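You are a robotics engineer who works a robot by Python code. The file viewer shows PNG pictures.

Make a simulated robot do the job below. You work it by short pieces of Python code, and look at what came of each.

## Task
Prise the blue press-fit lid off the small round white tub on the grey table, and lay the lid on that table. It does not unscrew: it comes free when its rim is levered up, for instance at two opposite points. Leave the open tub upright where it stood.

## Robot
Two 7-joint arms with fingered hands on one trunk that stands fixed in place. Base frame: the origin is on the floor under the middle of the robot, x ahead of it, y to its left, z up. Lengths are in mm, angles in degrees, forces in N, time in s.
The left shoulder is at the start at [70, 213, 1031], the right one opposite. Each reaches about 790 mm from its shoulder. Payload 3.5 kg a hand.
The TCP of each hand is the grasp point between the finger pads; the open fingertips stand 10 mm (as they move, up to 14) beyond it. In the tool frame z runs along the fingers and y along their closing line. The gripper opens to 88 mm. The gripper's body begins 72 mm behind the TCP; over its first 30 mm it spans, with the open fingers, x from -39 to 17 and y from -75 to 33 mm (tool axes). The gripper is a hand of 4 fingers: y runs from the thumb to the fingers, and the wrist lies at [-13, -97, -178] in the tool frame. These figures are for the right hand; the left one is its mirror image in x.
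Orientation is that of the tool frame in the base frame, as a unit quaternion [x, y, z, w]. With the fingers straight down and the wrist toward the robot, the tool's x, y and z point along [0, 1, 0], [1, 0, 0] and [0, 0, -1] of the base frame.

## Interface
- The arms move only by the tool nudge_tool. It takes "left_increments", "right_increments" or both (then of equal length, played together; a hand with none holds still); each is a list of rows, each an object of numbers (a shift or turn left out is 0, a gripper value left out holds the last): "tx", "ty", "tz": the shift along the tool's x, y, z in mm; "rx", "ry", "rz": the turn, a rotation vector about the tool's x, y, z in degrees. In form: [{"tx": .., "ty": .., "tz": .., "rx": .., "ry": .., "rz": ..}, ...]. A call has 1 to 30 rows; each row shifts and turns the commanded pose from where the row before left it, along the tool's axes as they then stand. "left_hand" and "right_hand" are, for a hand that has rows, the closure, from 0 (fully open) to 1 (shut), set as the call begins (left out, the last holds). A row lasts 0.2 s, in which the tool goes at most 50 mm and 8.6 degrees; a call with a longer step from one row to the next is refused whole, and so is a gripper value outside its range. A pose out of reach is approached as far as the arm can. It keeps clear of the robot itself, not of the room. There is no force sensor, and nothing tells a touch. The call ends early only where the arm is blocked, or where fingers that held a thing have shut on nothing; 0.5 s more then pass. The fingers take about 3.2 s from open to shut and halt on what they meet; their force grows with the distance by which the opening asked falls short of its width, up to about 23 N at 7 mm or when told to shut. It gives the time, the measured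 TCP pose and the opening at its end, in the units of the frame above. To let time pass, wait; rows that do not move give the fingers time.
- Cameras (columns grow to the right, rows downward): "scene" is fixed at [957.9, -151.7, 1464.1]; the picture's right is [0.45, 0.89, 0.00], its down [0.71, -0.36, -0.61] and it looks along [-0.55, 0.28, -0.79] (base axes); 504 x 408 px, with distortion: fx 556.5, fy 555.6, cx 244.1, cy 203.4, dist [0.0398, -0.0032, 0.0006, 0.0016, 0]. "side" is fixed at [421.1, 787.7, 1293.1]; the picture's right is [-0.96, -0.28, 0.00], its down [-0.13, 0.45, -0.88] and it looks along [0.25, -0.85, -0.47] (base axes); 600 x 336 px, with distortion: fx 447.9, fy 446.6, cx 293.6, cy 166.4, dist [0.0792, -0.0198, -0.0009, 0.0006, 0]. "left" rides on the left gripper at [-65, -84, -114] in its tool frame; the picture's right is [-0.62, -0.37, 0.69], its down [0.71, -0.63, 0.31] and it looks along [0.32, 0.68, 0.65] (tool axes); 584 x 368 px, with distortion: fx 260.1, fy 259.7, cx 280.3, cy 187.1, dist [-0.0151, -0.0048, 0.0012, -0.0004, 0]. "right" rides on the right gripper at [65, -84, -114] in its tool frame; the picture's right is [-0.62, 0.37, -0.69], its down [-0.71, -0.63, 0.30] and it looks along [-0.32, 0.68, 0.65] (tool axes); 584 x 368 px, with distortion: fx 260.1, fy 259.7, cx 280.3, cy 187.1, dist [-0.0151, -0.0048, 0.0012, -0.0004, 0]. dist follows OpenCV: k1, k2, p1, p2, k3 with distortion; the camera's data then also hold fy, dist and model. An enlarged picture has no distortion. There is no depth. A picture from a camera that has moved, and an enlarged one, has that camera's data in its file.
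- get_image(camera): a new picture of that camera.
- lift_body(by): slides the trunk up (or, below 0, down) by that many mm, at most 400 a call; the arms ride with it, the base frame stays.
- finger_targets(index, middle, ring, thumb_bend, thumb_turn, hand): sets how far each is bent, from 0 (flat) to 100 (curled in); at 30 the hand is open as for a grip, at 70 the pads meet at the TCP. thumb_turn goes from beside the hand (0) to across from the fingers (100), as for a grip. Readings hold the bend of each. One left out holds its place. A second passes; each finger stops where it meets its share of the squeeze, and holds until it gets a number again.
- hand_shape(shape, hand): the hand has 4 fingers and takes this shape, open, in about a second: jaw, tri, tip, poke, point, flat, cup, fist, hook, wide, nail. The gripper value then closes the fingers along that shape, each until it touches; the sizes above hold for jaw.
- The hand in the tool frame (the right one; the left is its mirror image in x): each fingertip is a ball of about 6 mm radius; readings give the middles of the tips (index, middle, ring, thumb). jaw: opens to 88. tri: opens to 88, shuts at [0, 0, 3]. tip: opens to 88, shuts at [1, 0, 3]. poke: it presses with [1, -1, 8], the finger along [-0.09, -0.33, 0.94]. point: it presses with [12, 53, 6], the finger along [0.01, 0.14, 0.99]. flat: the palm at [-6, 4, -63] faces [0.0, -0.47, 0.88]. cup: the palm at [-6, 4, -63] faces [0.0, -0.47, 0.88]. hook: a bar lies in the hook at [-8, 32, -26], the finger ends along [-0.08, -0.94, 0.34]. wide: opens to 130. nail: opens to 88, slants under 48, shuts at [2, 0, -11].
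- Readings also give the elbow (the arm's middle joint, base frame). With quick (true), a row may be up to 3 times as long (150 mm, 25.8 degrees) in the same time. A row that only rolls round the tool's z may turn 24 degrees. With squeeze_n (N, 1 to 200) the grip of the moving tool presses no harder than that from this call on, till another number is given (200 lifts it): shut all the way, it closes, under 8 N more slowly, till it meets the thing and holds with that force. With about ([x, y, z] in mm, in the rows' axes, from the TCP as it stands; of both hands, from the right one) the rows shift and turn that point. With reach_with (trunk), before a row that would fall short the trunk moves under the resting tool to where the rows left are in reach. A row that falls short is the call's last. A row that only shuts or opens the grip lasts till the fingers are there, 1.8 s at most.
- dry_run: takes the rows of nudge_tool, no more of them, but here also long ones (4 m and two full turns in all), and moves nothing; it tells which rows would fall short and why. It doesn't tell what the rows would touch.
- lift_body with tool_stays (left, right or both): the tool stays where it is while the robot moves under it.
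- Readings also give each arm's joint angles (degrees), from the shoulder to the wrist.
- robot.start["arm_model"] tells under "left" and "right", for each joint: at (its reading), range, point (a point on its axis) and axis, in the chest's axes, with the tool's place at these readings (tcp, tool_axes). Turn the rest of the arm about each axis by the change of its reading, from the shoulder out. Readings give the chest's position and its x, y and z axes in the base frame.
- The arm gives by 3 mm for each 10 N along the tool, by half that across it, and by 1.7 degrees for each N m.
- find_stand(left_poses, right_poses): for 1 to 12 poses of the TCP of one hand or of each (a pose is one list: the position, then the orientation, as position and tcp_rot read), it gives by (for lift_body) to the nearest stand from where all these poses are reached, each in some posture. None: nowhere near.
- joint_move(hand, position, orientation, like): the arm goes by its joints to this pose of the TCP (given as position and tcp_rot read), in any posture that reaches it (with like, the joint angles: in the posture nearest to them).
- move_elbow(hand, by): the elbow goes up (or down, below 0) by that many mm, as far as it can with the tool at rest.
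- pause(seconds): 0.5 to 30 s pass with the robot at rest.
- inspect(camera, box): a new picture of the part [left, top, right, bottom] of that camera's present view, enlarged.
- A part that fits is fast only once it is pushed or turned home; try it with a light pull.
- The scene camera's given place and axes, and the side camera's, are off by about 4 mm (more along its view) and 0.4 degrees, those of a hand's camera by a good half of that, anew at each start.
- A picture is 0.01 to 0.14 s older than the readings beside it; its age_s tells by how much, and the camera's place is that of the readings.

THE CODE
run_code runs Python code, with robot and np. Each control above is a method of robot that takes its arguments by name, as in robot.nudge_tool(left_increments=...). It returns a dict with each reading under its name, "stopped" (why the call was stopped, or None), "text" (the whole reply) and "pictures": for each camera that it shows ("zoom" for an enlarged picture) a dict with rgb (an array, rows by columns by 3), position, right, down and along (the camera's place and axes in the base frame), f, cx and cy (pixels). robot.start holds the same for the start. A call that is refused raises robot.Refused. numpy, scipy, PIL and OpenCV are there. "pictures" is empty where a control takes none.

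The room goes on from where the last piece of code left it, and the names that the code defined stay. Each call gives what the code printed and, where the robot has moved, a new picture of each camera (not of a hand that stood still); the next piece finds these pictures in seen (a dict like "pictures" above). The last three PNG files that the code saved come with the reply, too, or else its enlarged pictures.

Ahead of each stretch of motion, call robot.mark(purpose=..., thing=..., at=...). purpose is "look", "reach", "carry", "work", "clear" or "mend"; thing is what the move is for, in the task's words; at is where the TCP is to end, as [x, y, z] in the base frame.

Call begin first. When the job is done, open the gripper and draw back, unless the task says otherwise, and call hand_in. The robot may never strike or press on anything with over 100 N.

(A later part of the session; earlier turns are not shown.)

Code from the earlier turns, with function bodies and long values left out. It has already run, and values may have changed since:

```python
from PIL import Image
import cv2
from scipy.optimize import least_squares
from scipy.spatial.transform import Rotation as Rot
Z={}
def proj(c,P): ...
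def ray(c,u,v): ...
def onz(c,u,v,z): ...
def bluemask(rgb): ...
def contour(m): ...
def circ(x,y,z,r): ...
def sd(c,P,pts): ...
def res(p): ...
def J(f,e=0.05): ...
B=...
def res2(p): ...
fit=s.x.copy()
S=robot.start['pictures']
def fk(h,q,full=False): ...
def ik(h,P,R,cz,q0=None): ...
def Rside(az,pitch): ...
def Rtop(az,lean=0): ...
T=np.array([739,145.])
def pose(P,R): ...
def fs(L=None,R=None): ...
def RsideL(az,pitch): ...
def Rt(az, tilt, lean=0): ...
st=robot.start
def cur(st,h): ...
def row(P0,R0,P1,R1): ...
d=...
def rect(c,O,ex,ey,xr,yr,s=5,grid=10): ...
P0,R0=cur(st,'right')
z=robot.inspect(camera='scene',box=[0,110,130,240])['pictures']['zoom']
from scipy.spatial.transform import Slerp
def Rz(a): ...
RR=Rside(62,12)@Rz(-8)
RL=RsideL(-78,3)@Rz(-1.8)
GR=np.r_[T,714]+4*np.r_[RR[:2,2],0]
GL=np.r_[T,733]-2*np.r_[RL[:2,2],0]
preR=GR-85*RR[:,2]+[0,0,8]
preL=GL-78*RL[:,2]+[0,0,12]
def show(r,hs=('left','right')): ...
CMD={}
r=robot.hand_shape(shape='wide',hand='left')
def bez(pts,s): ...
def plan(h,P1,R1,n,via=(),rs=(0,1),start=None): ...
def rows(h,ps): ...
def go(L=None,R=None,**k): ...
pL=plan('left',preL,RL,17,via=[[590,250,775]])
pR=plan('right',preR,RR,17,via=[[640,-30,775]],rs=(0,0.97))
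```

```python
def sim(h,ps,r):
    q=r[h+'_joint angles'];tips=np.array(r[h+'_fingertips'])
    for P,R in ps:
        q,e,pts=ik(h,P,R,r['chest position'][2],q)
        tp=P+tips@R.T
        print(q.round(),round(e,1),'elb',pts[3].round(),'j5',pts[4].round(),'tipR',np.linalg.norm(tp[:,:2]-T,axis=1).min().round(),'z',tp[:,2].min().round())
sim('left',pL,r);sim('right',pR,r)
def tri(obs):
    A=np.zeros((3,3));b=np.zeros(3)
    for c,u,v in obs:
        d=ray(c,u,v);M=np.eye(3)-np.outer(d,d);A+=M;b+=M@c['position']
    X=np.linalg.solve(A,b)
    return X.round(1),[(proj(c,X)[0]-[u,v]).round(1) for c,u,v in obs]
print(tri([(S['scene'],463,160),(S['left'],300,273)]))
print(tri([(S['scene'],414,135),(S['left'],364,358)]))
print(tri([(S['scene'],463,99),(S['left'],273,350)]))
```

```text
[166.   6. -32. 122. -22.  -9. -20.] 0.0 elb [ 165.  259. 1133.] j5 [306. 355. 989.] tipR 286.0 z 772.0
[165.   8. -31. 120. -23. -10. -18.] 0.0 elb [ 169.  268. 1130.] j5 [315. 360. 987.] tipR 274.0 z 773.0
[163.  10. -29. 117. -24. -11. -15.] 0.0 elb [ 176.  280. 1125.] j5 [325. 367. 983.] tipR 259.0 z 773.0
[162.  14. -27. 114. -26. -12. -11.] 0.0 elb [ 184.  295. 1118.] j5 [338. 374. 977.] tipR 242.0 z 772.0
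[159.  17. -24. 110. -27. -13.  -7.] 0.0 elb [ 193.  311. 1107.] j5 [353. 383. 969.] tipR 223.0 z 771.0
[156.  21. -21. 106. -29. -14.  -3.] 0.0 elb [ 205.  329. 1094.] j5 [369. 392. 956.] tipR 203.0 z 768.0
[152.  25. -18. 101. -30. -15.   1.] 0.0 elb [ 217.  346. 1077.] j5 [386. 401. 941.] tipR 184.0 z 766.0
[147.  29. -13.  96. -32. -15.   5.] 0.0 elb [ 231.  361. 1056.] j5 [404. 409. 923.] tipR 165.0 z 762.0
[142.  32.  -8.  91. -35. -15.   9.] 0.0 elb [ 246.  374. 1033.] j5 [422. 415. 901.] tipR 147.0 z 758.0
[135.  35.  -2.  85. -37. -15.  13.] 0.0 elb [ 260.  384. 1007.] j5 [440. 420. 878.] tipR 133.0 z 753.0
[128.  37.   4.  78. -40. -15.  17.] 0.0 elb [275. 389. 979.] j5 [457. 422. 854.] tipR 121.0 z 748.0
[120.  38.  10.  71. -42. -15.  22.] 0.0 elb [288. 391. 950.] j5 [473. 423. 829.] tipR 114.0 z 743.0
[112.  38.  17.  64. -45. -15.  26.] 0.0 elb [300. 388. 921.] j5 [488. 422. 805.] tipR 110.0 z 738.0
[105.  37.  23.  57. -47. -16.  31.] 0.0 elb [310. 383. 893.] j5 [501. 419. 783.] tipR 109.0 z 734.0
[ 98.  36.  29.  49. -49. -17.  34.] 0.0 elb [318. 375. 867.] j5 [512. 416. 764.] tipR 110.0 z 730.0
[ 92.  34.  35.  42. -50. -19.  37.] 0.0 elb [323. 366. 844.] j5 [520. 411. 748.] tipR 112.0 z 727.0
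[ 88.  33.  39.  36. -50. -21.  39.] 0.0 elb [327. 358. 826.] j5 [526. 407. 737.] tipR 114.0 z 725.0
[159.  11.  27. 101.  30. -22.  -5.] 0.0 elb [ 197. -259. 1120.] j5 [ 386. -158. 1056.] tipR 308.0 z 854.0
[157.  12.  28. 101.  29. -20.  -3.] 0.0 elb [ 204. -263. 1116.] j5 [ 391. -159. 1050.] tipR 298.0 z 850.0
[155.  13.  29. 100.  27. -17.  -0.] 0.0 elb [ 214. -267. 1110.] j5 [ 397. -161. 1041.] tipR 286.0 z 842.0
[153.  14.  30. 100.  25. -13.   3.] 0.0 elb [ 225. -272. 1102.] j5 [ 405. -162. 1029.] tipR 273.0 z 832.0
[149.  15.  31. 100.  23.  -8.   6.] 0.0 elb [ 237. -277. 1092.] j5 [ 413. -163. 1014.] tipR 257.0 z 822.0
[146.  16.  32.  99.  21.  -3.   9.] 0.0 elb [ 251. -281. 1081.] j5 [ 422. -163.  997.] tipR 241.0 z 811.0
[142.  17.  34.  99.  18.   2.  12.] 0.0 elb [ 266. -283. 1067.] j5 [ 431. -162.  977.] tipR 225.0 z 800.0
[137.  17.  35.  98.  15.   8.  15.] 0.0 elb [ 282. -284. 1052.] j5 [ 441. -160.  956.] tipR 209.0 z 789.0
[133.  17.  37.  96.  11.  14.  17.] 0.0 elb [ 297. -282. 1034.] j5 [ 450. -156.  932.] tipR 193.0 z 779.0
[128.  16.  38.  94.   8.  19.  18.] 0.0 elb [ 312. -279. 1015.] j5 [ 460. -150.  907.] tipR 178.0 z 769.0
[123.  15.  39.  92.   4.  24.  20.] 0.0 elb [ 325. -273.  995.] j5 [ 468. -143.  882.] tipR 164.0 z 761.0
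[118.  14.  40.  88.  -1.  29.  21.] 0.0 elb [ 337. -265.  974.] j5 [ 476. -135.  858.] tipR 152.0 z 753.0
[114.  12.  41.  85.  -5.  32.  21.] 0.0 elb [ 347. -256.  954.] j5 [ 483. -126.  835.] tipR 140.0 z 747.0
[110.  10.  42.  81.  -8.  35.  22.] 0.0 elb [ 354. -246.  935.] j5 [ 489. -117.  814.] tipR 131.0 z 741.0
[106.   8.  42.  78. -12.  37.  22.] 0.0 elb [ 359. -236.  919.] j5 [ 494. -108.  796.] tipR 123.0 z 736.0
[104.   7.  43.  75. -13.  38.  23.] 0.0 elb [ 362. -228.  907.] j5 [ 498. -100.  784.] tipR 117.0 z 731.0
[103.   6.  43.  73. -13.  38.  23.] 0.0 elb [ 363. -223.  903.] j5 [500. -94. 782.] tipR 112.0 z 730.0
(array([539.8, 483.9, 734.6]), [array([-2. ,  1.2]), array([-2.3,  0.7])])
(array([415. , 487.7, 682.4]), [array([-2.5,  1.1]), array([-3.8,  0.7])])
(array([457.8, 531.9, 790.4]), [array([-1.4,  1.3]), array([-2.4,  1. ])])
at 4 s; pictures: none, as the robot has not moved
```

```python
RLpre=RsideL(-62,6)@Rz(-1.8)
preL=GL-75*RLpre[:,2]+[0,0,6]
pL=plan('left',preL,RLpre,17,via=[[590,250,775]])
pL2=plan('left',GL,RsideL(-74,3)@Rz(-1.8),5,start=pL[-1])
sim('left',pL+pL2,r)
print(robot.dry_run(left_increments=rows('left',pL+pL2),right_increments=rows('right',pR+plan('right',GR,RR,5,start=pR[-1])))['text'])
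```

```text
[166.   6. -32. 123. -22.  -9. -20.] 0.0 elb [ 164.  258. 1134.] j5 [306. 354. 989.] tipR 286.0 z 773.0
[165.   8. -31. 121. -23.  -9. -17.] 0.0 elb [ 168.  266. 1131.] j5 [313. 357. 987.] tipR 275.0 z 773.0
[164.  10. -29. 119. -24.  -9. -14.] 0.0 elb [ 174.  276. 1127.] j5 [322. 362. 983.] tipR 261.0 z 773.0
[162.  12. -27. 117. -25.  -9. -10.] 0.0 elb [ 181.  288. 1121.] j5 [332. 367. 977.] tipR 244.0 z 773.0
[160.  15. -25. 114. -26.  -8.  -6.] 0.0 elb [ 189.  302. 1113.] j5 [344. 372. 968.] tipR 227.0 z 773.0
[158.  18. -22. 111. -27.  -7.  -2.] 0.0 elb [ 199.  316. 1103.] j5 [357. 377. 957.] tipR 209.0 z 772.0
[155.  22. -19. 108. -28.  -5.   2.] 0.0 elb [ 210.  330. 1090.] j5 [371. 382. 943.] tipR 191.0 z 769.0
[151.  25. -15. 105. -29.  -3.   6.] 0.0 elb [ 222.  344. 1075.] j5 [385. 385. 927.] tipR 173.0 z 766.0
[147.  28. -12. 102. -31.  -0.  10.] 0.0 elb [ 235.  355. 1057.] j5 [399. 388. 909.] tipR 158.0 z 761.0
[142.  30.  -8.  98. -32.   2.  14.] 0.0 elb [ 248.  365. 1038.] j5 [412. 389. 889.] tipR 144.0 z 756.0
[137.  32.  -3.  95. -34.   5.  17.] 0.0 elb [ 262.  371. 1018.] j5 [426. 388. 868.] tipR 133.0 z 751.0
[131.  33.   1.  91. -36.   7.  20.] 0.0 elb [274. 375. 998.] j5 [438. 386. 847.] tipR 124.0 z 745.0
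[126.  34.   5.  87. -38.  10.  23.] 0.0 elb [286. 376. 979.] j5 [450. 382. 827.] tipR 118.0 z 740.0
[121.  34.   8.  84. -39.  12.  26.] 0.0 elb [296. 375. 960.] j5 [460. 378. 809.] tipR 114.0 z 734.0
[117.  34.  11.  80. -41.  14.  28.] 0.0 elb [304. 373. 945.] j5 [468. 374. 794.] tipR 112.0 z 730.0
[114.  34.  14.  78. -42.  15.  30.] 0.0 elb [310. 371. 932.] j5 [475. 370. 782.] tipR 111.0 z 726.0
[112.  33.  15.  76. -42.  16.  32.] 0.0 elb [313. 369. 924.] j5 [479. 368. 774.] tipR 111.0 z 723.0
[110.  32.  16.  73. -43.  14.  33.] 0.0 elb [319. 363. 917.] j5 [487. 364. 770.] tipR 102.0 z 721.0
[106.  30.  18.  67. -44.  12.  35.] 0.0 elb [327. 353. 903.] j5 [501. 357. 762.] tipR 89.0 z 718.0
[102.  27.  20.  60. -46.   8.  38.] 0.0 elb [336. 340. 884.] j5 [517. 349. 753.] tipR 76.0 z 714.0
[ 97.  25.  23.  51. -47.   4.  40.] 0.0 elb [343. 327. 865.] j5 [531. 341. 744.] tipR 70.0 z 711.0
[ 94.  23.  24.  46. -48.   1.  42.] 0.0 elb [347. 319. 851.] j5 [539. 336. 738.] tipR 68.0 z 709.0
every row is in reach
left fingertips at the last pose, as now bent (base frame): [[801.0, 176.0, 737.0], [802.0, 176.0, 723.0], [798.0, 178.0, 709.0], [667.0, 139.0, 737.0]]
right fingertips at the last pose, as now bent (base frame): [[797.0, 109.0, 732.0], [798.0, 106.0, 719.0], [797.0, 100.0, 706.0], [671.0, 169.0, 708.0]]
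at 4 s; pictures: scene, side
```

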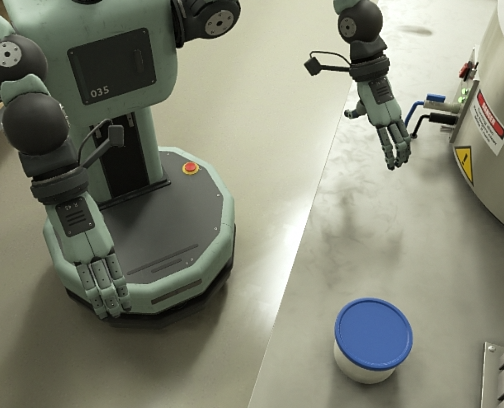

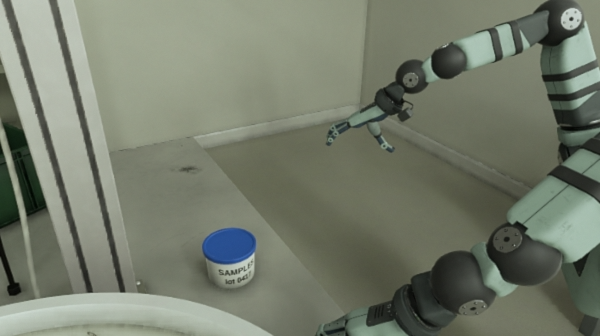

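```python
S1=dict(seen)
robot.mark(purpose='reach',thing='white tub',at=[float(v) for v in preR])
r=go(L=pL,R=pR);show(r)
```

```text
t 9.0 stopped None chest [3.0, 0.7, 855.6]
left [703.1, 213.6, 747.2] w 129.8 bend [13.0, 15.0, 12.0, 0.0, 100.0] 
  tips [[-4.3, 69.8, -11.8], [8.7, 70.8, -11.3], [23.1, 70.9, -13.3], [0.0, -70.8, -13.4]] 
  q [112.9, 32.8, 13.5, 77.0, -43.6, 17.0, 32.3] elbow [312.7, 368.3, 929.3]
  err [-0.5  0.8  0.4] [-0.28 -0.1  -0.22]
right [700.2, 76.4, 739.6] w 129.5 bend [13.0, 15.0, 12.0, 0.0, 100.0] 
  tips [[4.7, 71.0, -12.3], [-8.9, 71.3, -10.7], [-23.1, 70.7, -13.5], [0.0, -70.8, -13.4]] 
  q [104.1, 6.2, 43.0, 74.5, -13.0, 38.4, 23.4] elbow [361.3, -224.6, 905.6]
  err [-1.6  1.4 -0.1] [0.1  0.19 0.17]
at 9 s; pictures: scene, right, left, side
```

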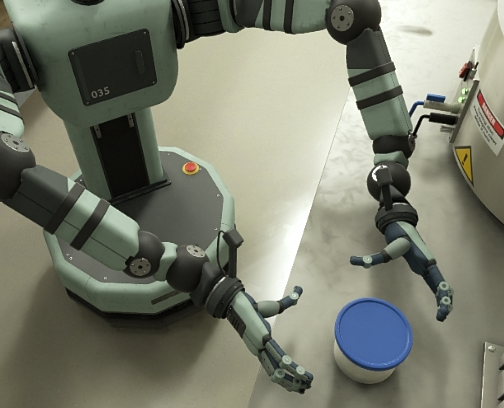

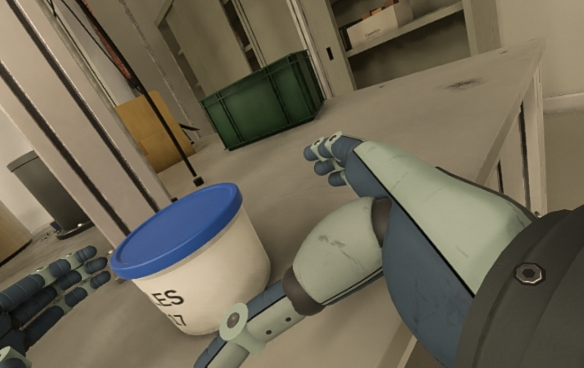

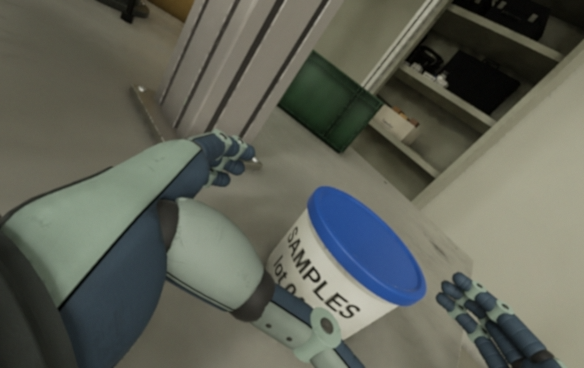

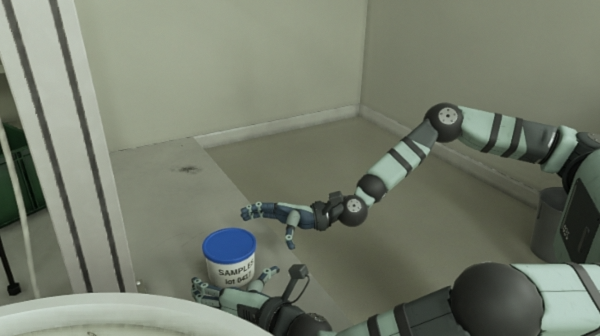

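```python
S2=dict(seen);r2=r
Z2={}
Z2['right']=robot.inspect(camera='right',box=[60,170,300,345])['pictures']['zoom']
Z2['left']=robot.inspect(camera='left',box=[250,175,500,350])['pictures']['zoom']
Z2['scene']=robot.inspect(camera='scene',box=[265,245,465,400])['pictures']['zoom']
def tipsb(r,h):
    P,R=cur(r,h);return P+np.array(r[h+'_fingertips'])@R.T
def save(c,name,r=None,s=2,extra=None):
    im=cv2.resize(c['rgb'],None,fx=s,fy=s,interpolation=cv2.INTER_CUBIC)
    im=np.clip(255*(im/255.)**0.75,0,255).astype(np.uint8)
    if r:
        for h in('left','right'):
            for p in tipsb(r,h):
                u=(proj(c,p)[0]+0.5)*s-0.5
                if abs(u).max()<5000: cv2.circle(im,tuple(int(round(v)) for v in u),2,(255,0,0),-1)
    if extra is not None:
        for u in (proj(c,extra)+0.5)*s-0.5:
            if abs(u).max()<5000: cv2.circle(im,tuple(int(round(v)) for v in u),1,(255,255,0),-1)
    Image.fromarray(im).save(name+'.png')
for k in Z2: save(Z2[k],k,r)
```

```text
at 9 s; pictures: right.png, left.png, scene.png
```

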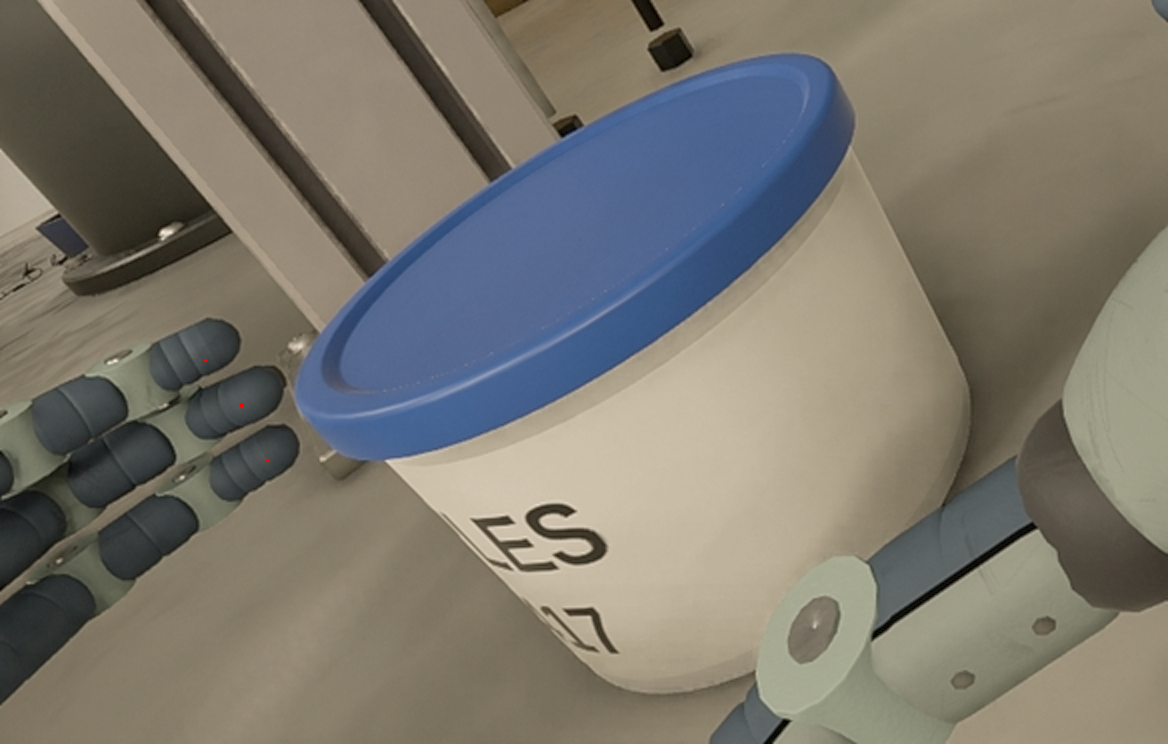

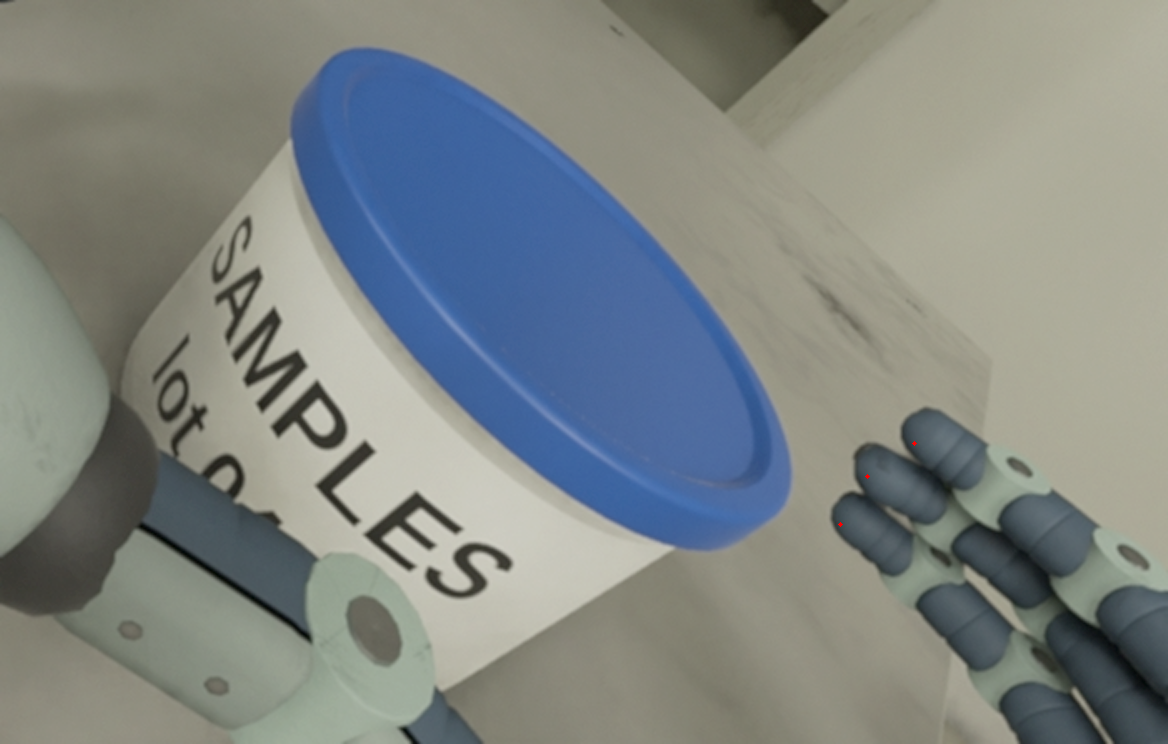

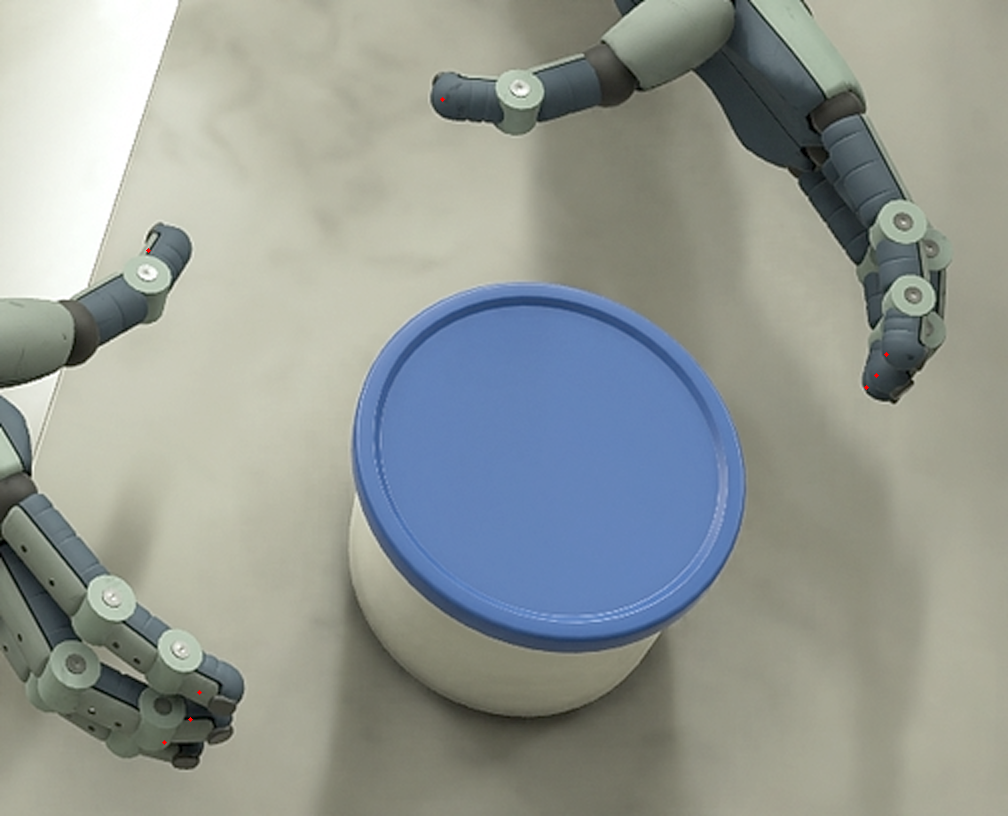

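```python
def corr(c,e):
    M=np.c_[c['right'],c['down'],c['along']];M2=M@Rot.from_rotvec(np.array(e[3:])/1000).as_matrix()
    d=dict(c);d['position']=c['position']+M@e[:3];d['right'],d['down'],d['along']=M2.T;return d
def bluemask2(rgb,t=30):
    r=rgb.astype(int);m=((r[...,2]-r[...,0])>t)&((r[...,2]-r[...,1])>t*0.55)
    m=cv2.morphologyEx(m.astype(np.uint8),cv2.MORPH_OPEN,np.ones((3,3)))
    n,l,s,_=cv2.connectedComponentsWithStats(m)
    return (l==1+np.argmax(s[1:,4])).astype(np.uint8)
cams=['scene','side','right','left']
lidobs=[(k,Z[k],contour(bluemask2(Z[k]['rgb'],24))[::25]) for k in Z]+[(k,Z2[k],contour(bluemask2(Z2[k]['rgb']))[::15]) for k in ('left','right')]
tubobs=[(k,Z[k],B[k]-.25) for k in B]+[('right',Z2['right'],np.array([[388,465],[450,530],[530,611],[595,672],[625,689],[660,694],[710,686],[750,672],[950,490],[967,440],[969,395],[950,345],[900,245],[854,155]])/2-.25),
 ('left',Z2['left'],np.array([[288,143],[240,202],[180,280],[135,340],[122,380],[450,687],[520,643],[600,593],[668,551]])/2-.25)]
TL,TR=tipsb(r2,'left'),tipsb(r2,'right')
ptobs=[('right',Z2['right'],TL[:3],np.array([[214,344],[258,391],[275,448]])/2),('left',Z2['left'],TR[:3],np.array([[927,433],[879,468],[856,516]])/2),
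('scene',Z2['scene'],np.array([TL[3],TR[3],TR[0],TL[0]]),np.array([[453,97],[170,246],[222,685],[902,351]])/2)]
def res3(p):
    x,y,zt,h,r,rt,rb,zb=p[:8];E={k:p[8+6*i:14+6*i] for i,k in enumerate(cams)}
    P=np.r_[circ(x,y,zt,r-1),circ(x,y,zt-1,r),circ(x,y,zt-h,r)]
    Q=np.r_[circ(x,y,zt-h,rt),circ(x,y,zb+2,rb),circ(x,y,zb,rb-2)]
    sh={id(Z['left']):p[32:34],id(Z['right']):p[34:36]}
    o=[p[32:36]/3]
    for k,c,pts in lidobs:o.append((sd(corr(c,E[k]),P,pts+sh.get(id(c),0))-0.4)/0.8)
    for k,c,pts in tubobs:o.append(sd(corr(c,E[k]),Q,pts+sh.get(id(c),0))/0.8)
    for k,c,X,uv in ptobs:o.append((proj(corr(c,E[k]),X)-uv).ravel()/2)
    for k in cams:o.append(E[k]/(np.array([4,4,6,7,7,7])*(1 if k in cams[:2] else .55)))
    return np.concatenate(o)
s=least_squares(res3,np.r_[fit[:8],np.zeros(28)],jac=J(res3))
f3=s.x;print(f3[:8].round(1),np.std(s.fun));print(f3[8:32].reshape(4,6).round(1),f3[32:])
print(np.sqrt(np.diag(np.linalg.inv(s.jac.T@s.jac)))[:8].round(2))
E={k:f3[8+6*i:14+6*i] for i,k in enumerate(cams)}
for k,c,X,uv in ptobs:print(k,(proj(corr(c,E[k]),X)-uv).round(1).tolist())
def zoom(k,box): return corr(robot.inspect(camera=k,box=[int(b) for b in box])['pictures']['zoom'],E[k])
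save(zoom('left',[170,115,290,195]),'a',r2);save(zoom('right',[275,115,395,195]),'b',r2);save(zoom('side',[180,190,320,310]),'c',r2)
```

```text
[741.2 149.4 755.1   8.8  52.   48.5  45.4 678.7] 0.9216172079961975
[[ 0.5  5.8 -5.7  9.1 -6.6  6.1]
 [-1.5 -1.5 -2.7  1.  -1.7 -3.1]
 [ 1.   2.4 -3.2 -4.9 -0.5  6.5]
 [-0.2 -0.1  3.2 -7.7 -3.   3.9]] [0.68015384 2.58615234 0.57070942 3.16938561]
[0.34 0.29 0.32 0.12 0.1  0.14 0.12 0.43]
right [[0.1, 0.2], [-3.7, -1.3], [0.7, -2.5]]
left [[0.7, 1.8], [0.8, 1.1], [-1.5, 1.0]]
scene [[2.2, 1.2], [-1.9, 2.5], [-1.5, 1.8], [0.3, -0.2]]
at 9 s; pictures: a.png, b.png, c.png
```

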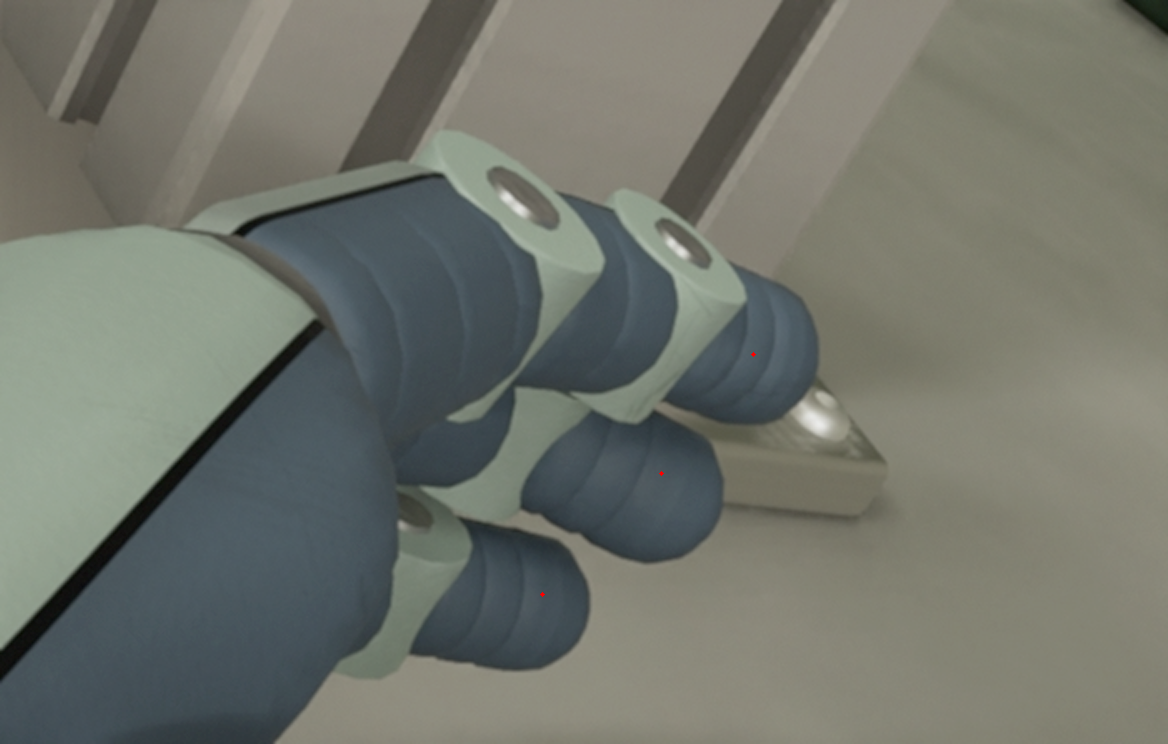

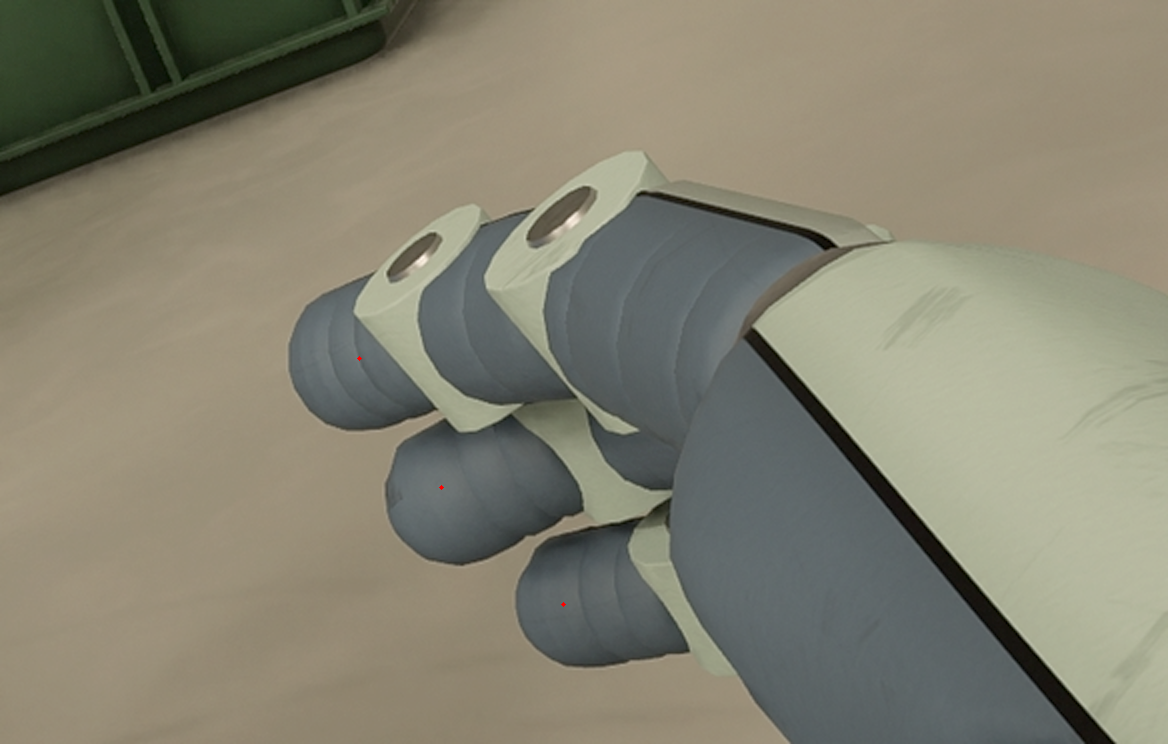

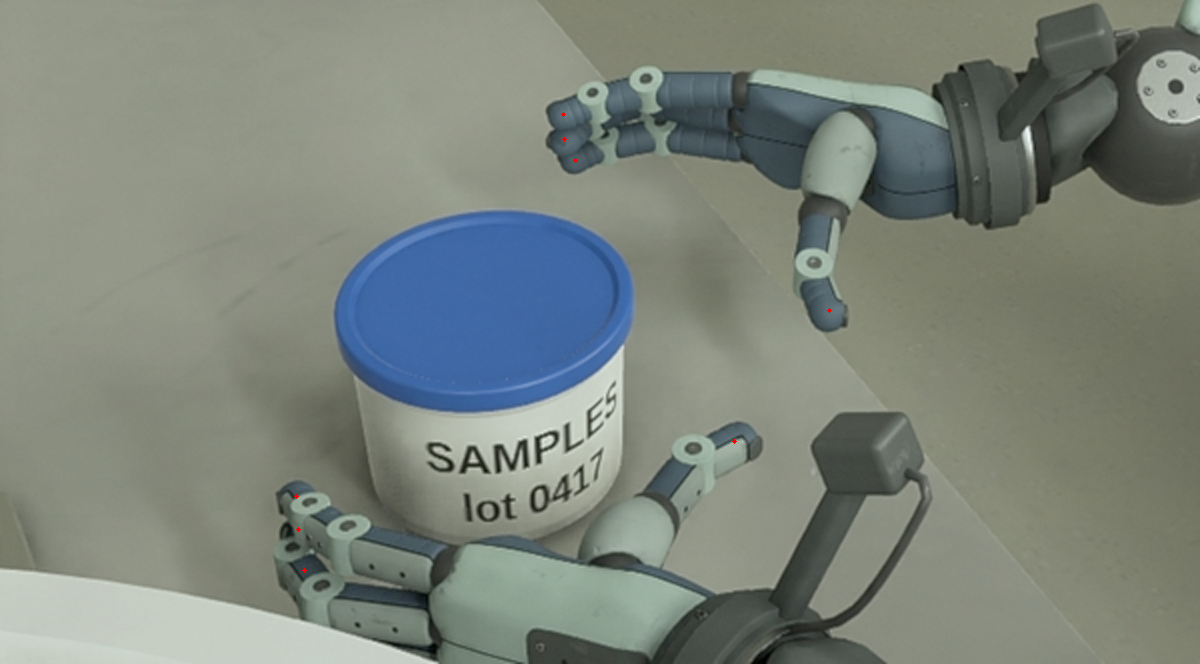

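```python
T=f3[:2].copy();ZT=f3[7];ZR=f3[2]-f3[3]
cs=zoom('side',[180,190,320,310]);cc=corr(Z2['scene'],E['scene'])
for h,n,a,b in [('left','thIPcap',(693,448),(519,88)),('left','thMCP',(657,510),(612,74)),('left','meta',(627,537),(668,38)),('left','iMCP',(445,568),(840,110)),('left','PIPcap',(349,526),(902,221)),('left','DIPcap',(309,502),(913,295)),('left','thtip',(740,440),(453,97)),('left','itip',(295,498),(902,351)),
 ('right','thIPcap',(814,263),(146,272)),('right','thMCP',(824,210),(72,333)),('right','PIPcap',(646,78),(112,598)),('right','DIPcap',(593,92),(180,650)),('right','thtip',(827,313),(170,246)),('right','itip',(562,114),(222,685))]:
    X,e=tri([(cs,a[0]/2,a[1]/2),(cc,b[0]/2,b[1]/2)]);P,R=cur(r2,h);print(h,n,(R.T@(X-P)).round(1),e)
```

```text
left thIPcap [ -6.7 -56.6 -23.4] [array([ 0.3, -0.1]), array([0.2, 0.1])]
left thMCP [ -1.4 -39.2 -45.6] [array([-3.5,  0.9]), array([-3.4, -2.1])]
left meta [ -6.2 -29.4 -62.8] [array([-1.6,  0.4]), array([-1.6, -0.9])]
left iMCP [ -9.4  24.2 -67.4] [array([ 1. , -0.1]), array([0.9, 0.4])]
left PIPcap [-12.3  52.8 -43.4] [array([-0.4,  0.1]), array([-0.5, -0.2])]
left DIPcap [-10.6  64.8 -25.3] [array([-0.1,  0. ]), array([-0.2, -0.1])]
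left thtip [  0.2 -72.6 -13.5] [array([-0.4,  0.1]), array([-0.4, -0.3])]
left itip [ -3.5  69.9 -12. ] [array([ 0.3, -0. ]), array([0.3, 0.1])]
right thIPcap [  7.2 -56.5 -22.1] [array([ 0.7, -0.2]), array([0.7, 0.5])]
right thMCP [  1.3 -37.6 -44.9] [array([-1.2,  0.4]), array([-1.5, -1.1])]
right PIPcap [ 13.6  53.3 -41.7] [array([ 0.1, -0. ]), array([-0., -0.])]
right DIPcap [ 11.6  65.2 -24.1] [array([ 0.1, -0. ]), array([0., 0.])]
right thtip [  0.7 -72.  -12.1] [array([ 0.6, -0.2]), array([0.5, 0.4])]
right itip [  5.5  70.5 -11.6] [array([ 0.2, -0. ]), array([0.2, 0.1])]
at 9 s; pictures: 092_zoom.png
```

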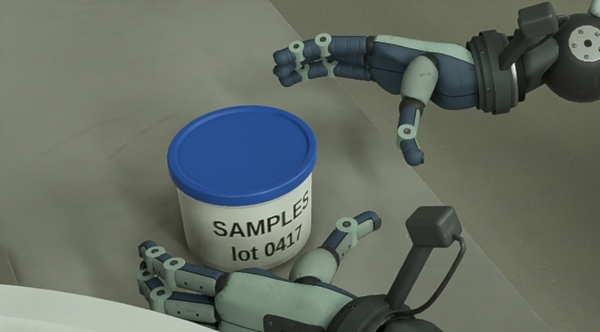

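```python
for h in ('left','right'): CMD[h]=cur(r2,h)
def hz(v): v=np.r_[v[:2],0];return v/np.linalg.norm(v)
RL=RsideL(-74,3)@Rz(-2.3)
GR=np.r_[T,711.5]+4*hz(RR[:,2])-3.5*hz(RR[:,1])
GL=np.r_[T,734]+0*hz(RL[:,2])-3*hz(RL[:,1])
pL=plan('left',GL,RL,8,rs=(0,0.85));pR=plan('right',GR,RR,8,via=[GR-40*RR[:,2]])
d=robot.dry_run(left_increments=rows('left',pL),right_increments=rows('right',pR));print(d['text'])
assert 'every row is in reach' in d['text']
robot.mark(purpose='reach',thing='white tub',at=[float(v) for v in GR])
r=go(L=pL,R=pR);show(r)
```

```text
every row is in reach
left fingertips at the last pose, as now bent (base frame): [[802.0, 179.0, 737.0], [803.0, 179.0, 723.0], [801.0, 182.0, 709.0], [667.0, 140.0, 738.0]]
right fingertips at the last pose, as now bent (base frame): [[798.0, 113.0, 730.0], [799.0, 111.0, 716.0], [798.0, 105.0, 703.0], [672.0, 174.0, 706.0]]
t 11.8 stopped None chest [3.3, 0.9, 855.6]
left [737.9, 147.4, 734.4] w 129.8 bend [13.0, 15.0, 12.0, 0.0, 100.0] 
  tips [[-4.3, 69.8, -11.8], [8.7, 70.8, -11.3], [23.1, 70.9, -13.3], [0.0, -70.8, -13.4]] 
  q [97.3, 23.6, 21.8, 49.9, -47.6, 3.4, 42.4] elbow [343.7, 319.2, 866.9]
  err [-0.4 -1.2  0.4] [0.16 0.02 0.1 ]
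right [740.4, 152.9, 713.8] w 129.5 bend [13.0, 15.0, 12.0, 0.0, 100.0] 
  tips [[4.7, 71.0, -12.3], [-8.9, 71.3, -10.7], [-23.1, 70.7, -13.5], [0.0, -70.8, -13.4]] 
  q [89.9, -12.0, 45.6, 39.0, -6.7, 26.5, 26.3] elbow [353.7, -131.9, 832.4]
  err [ 0.4 -1.6  2.3] [-0.06 -0.23 -0.1 ]
at 12 s; pictures: scene, right, left, side
```

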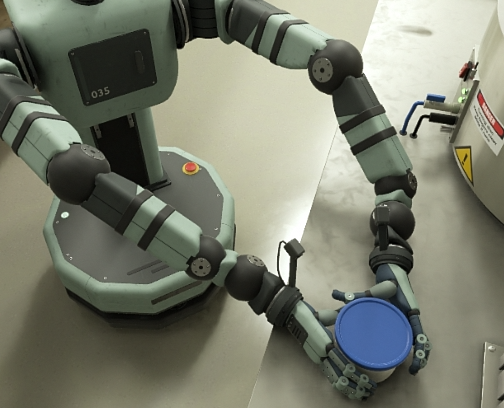

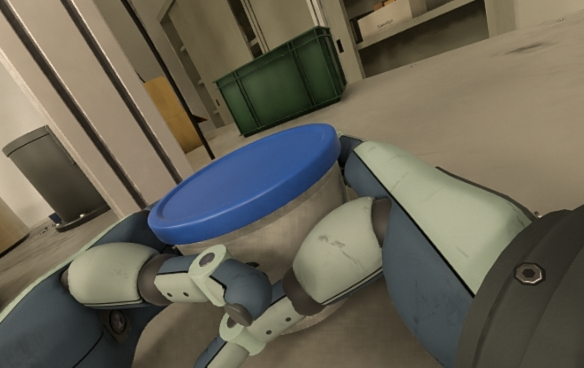

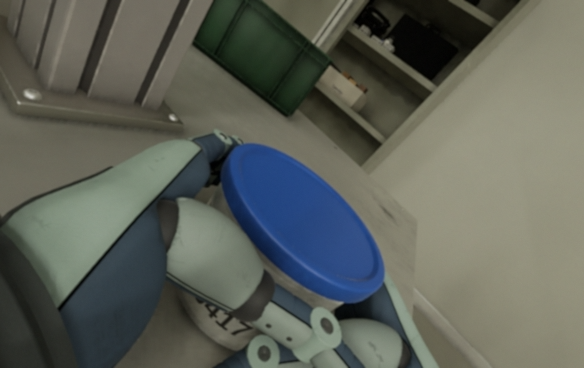

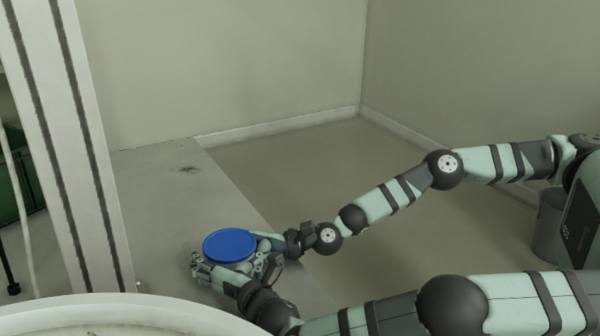

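```python
def lidpts(p):
    x,y,z,a,b=p;rl=f3[4];h=f3[3]
    P=np.r_[circ(0,0,h,rl-1),circ(0,0,h-1,rl),circ(0,0,0,rl)]
    return P@Rot.from_rotvec(np.radians([a,b,0])).as_matrix().T+[x,y,z]
def fitlid(cs,p0=None,tilt=True):
    ob=[(c,contour(bluemask2(c['rgb'],38))[::10]) for c in cs]
    p0=np.r_[T,ZR,0,0] if p0 is None else np.array(p0,float)
    f=lambda p:np.concatenate([sd(c,lidpts(p),q)-0.6 for c,q in ob]+[p[3:]*(0.01 if tilt else 100)])
    s=least_squares(f,p0,jac=J(f),loss='cauchy',f_scale=1.5);return s.x
def look():
    return dict(right=zoom('right',[120,110,420,368]),left=zoom('left',[160,115,420,368]),scene=zoom('scene',[305,270,445,408]),side=zoom('side',[180,215,300,300]))
V=look()
for k in V: print(k,fitlid([V[k]],tilt=False).round(1))
print(fitlid(V.values()).round(1))
for k in ('right','left','scene'): save(V[k],k,r,extra=lidpts(np.r_[T,ZR,0,0])[::4])
```

```text
right [740.9 148.1 747.6   0.    0. ]
left [741.5 150.1 745.9   0.    0. ]
scene [739.5 151.3 743.4  -0.   -0. ]
side [741.7 147.8 745.5   0.   -0. ]
[ 7.408e+02  1.500e+02  7.470e+02 -1.000e-01 -4.000e-01]
at 12 s; pictures: right.png, left.png, scene.png
```

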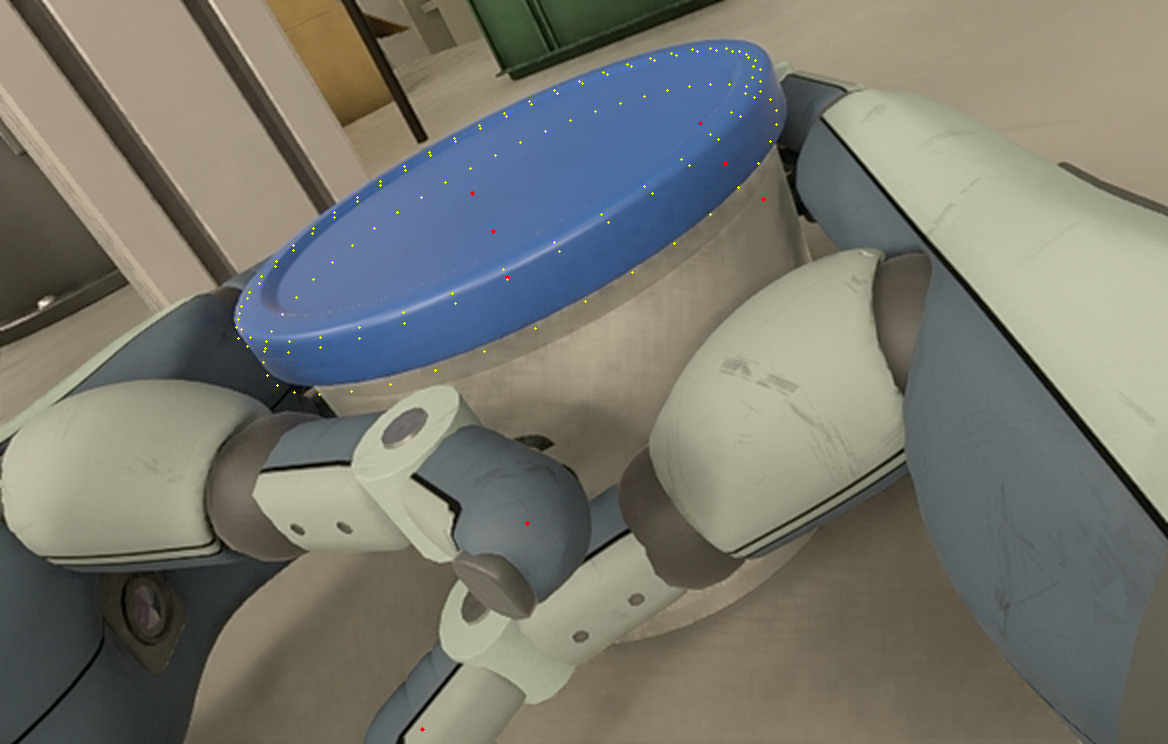

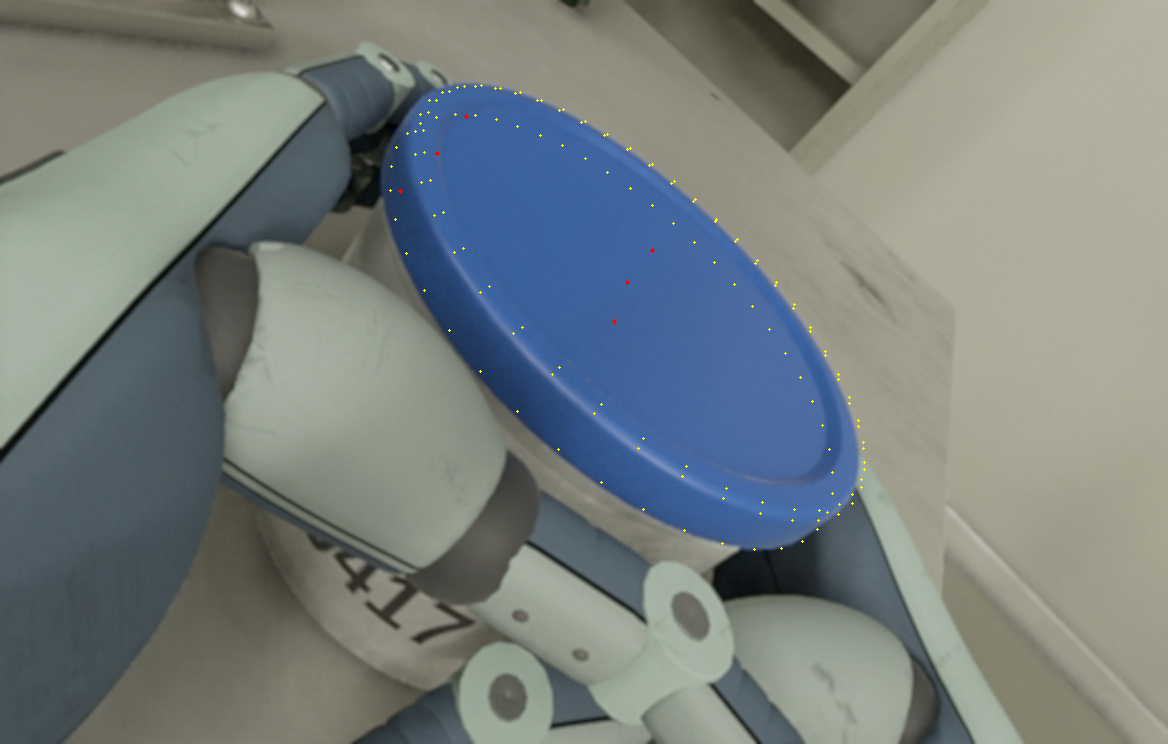

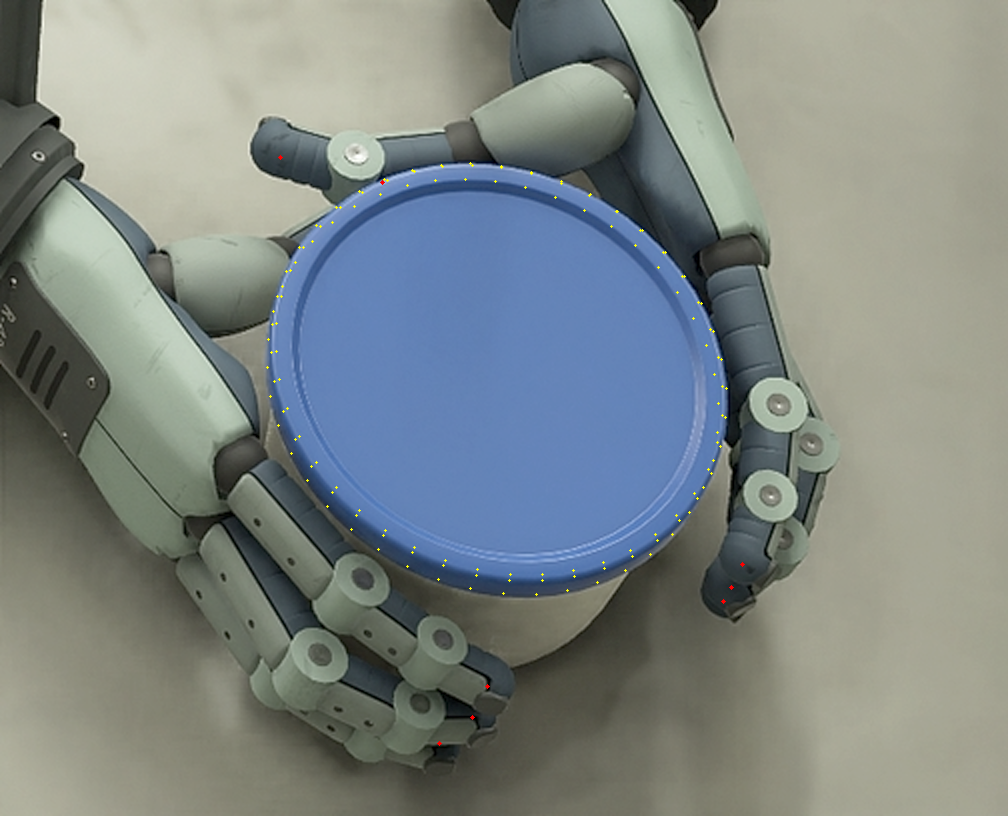

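```python
robot.mark(purpose='reach',thing='white tub',at=[float(v) for v in GR])
r=robot.nudge_tool(right_increments=[{}],right_hand=1.0);show(r,['right'])
V=look();print(fitlid(V.values()).round(1).tolist())
for k in ('right','left','scene'): save(V[k],k,r,extra=lidpts(np.r_[T,ZR,0,0])[::4])
```

```text
t 14.3 stopped None chest [3.5, 0.9, 855.6]
right [740.6, 152.6, 713.7] w 83.7 bend [30.0, 32.0, 35.0, 36.0, 97.0] 
  tips [[4.9, 52.6, -0.2], [-8.6, 48.1, 3.6], [-22.9, 45.3, 0.5], [-0.3, -50.7, 0.9]] 
  q [89.9, -11.9, 45.6, 39.1, -6.8, 26.6, 26.3] elbow [353.0, -131.3, 837.2]
  err [ 0.6 -1.9  2.2] [-0.06 -0.23 -0.1 ]
[739.2, 156.7, 747.3, 0.5, -0.2]
at 14 s; pictures: scene, right, side, right.png, left.png, scene.png
```

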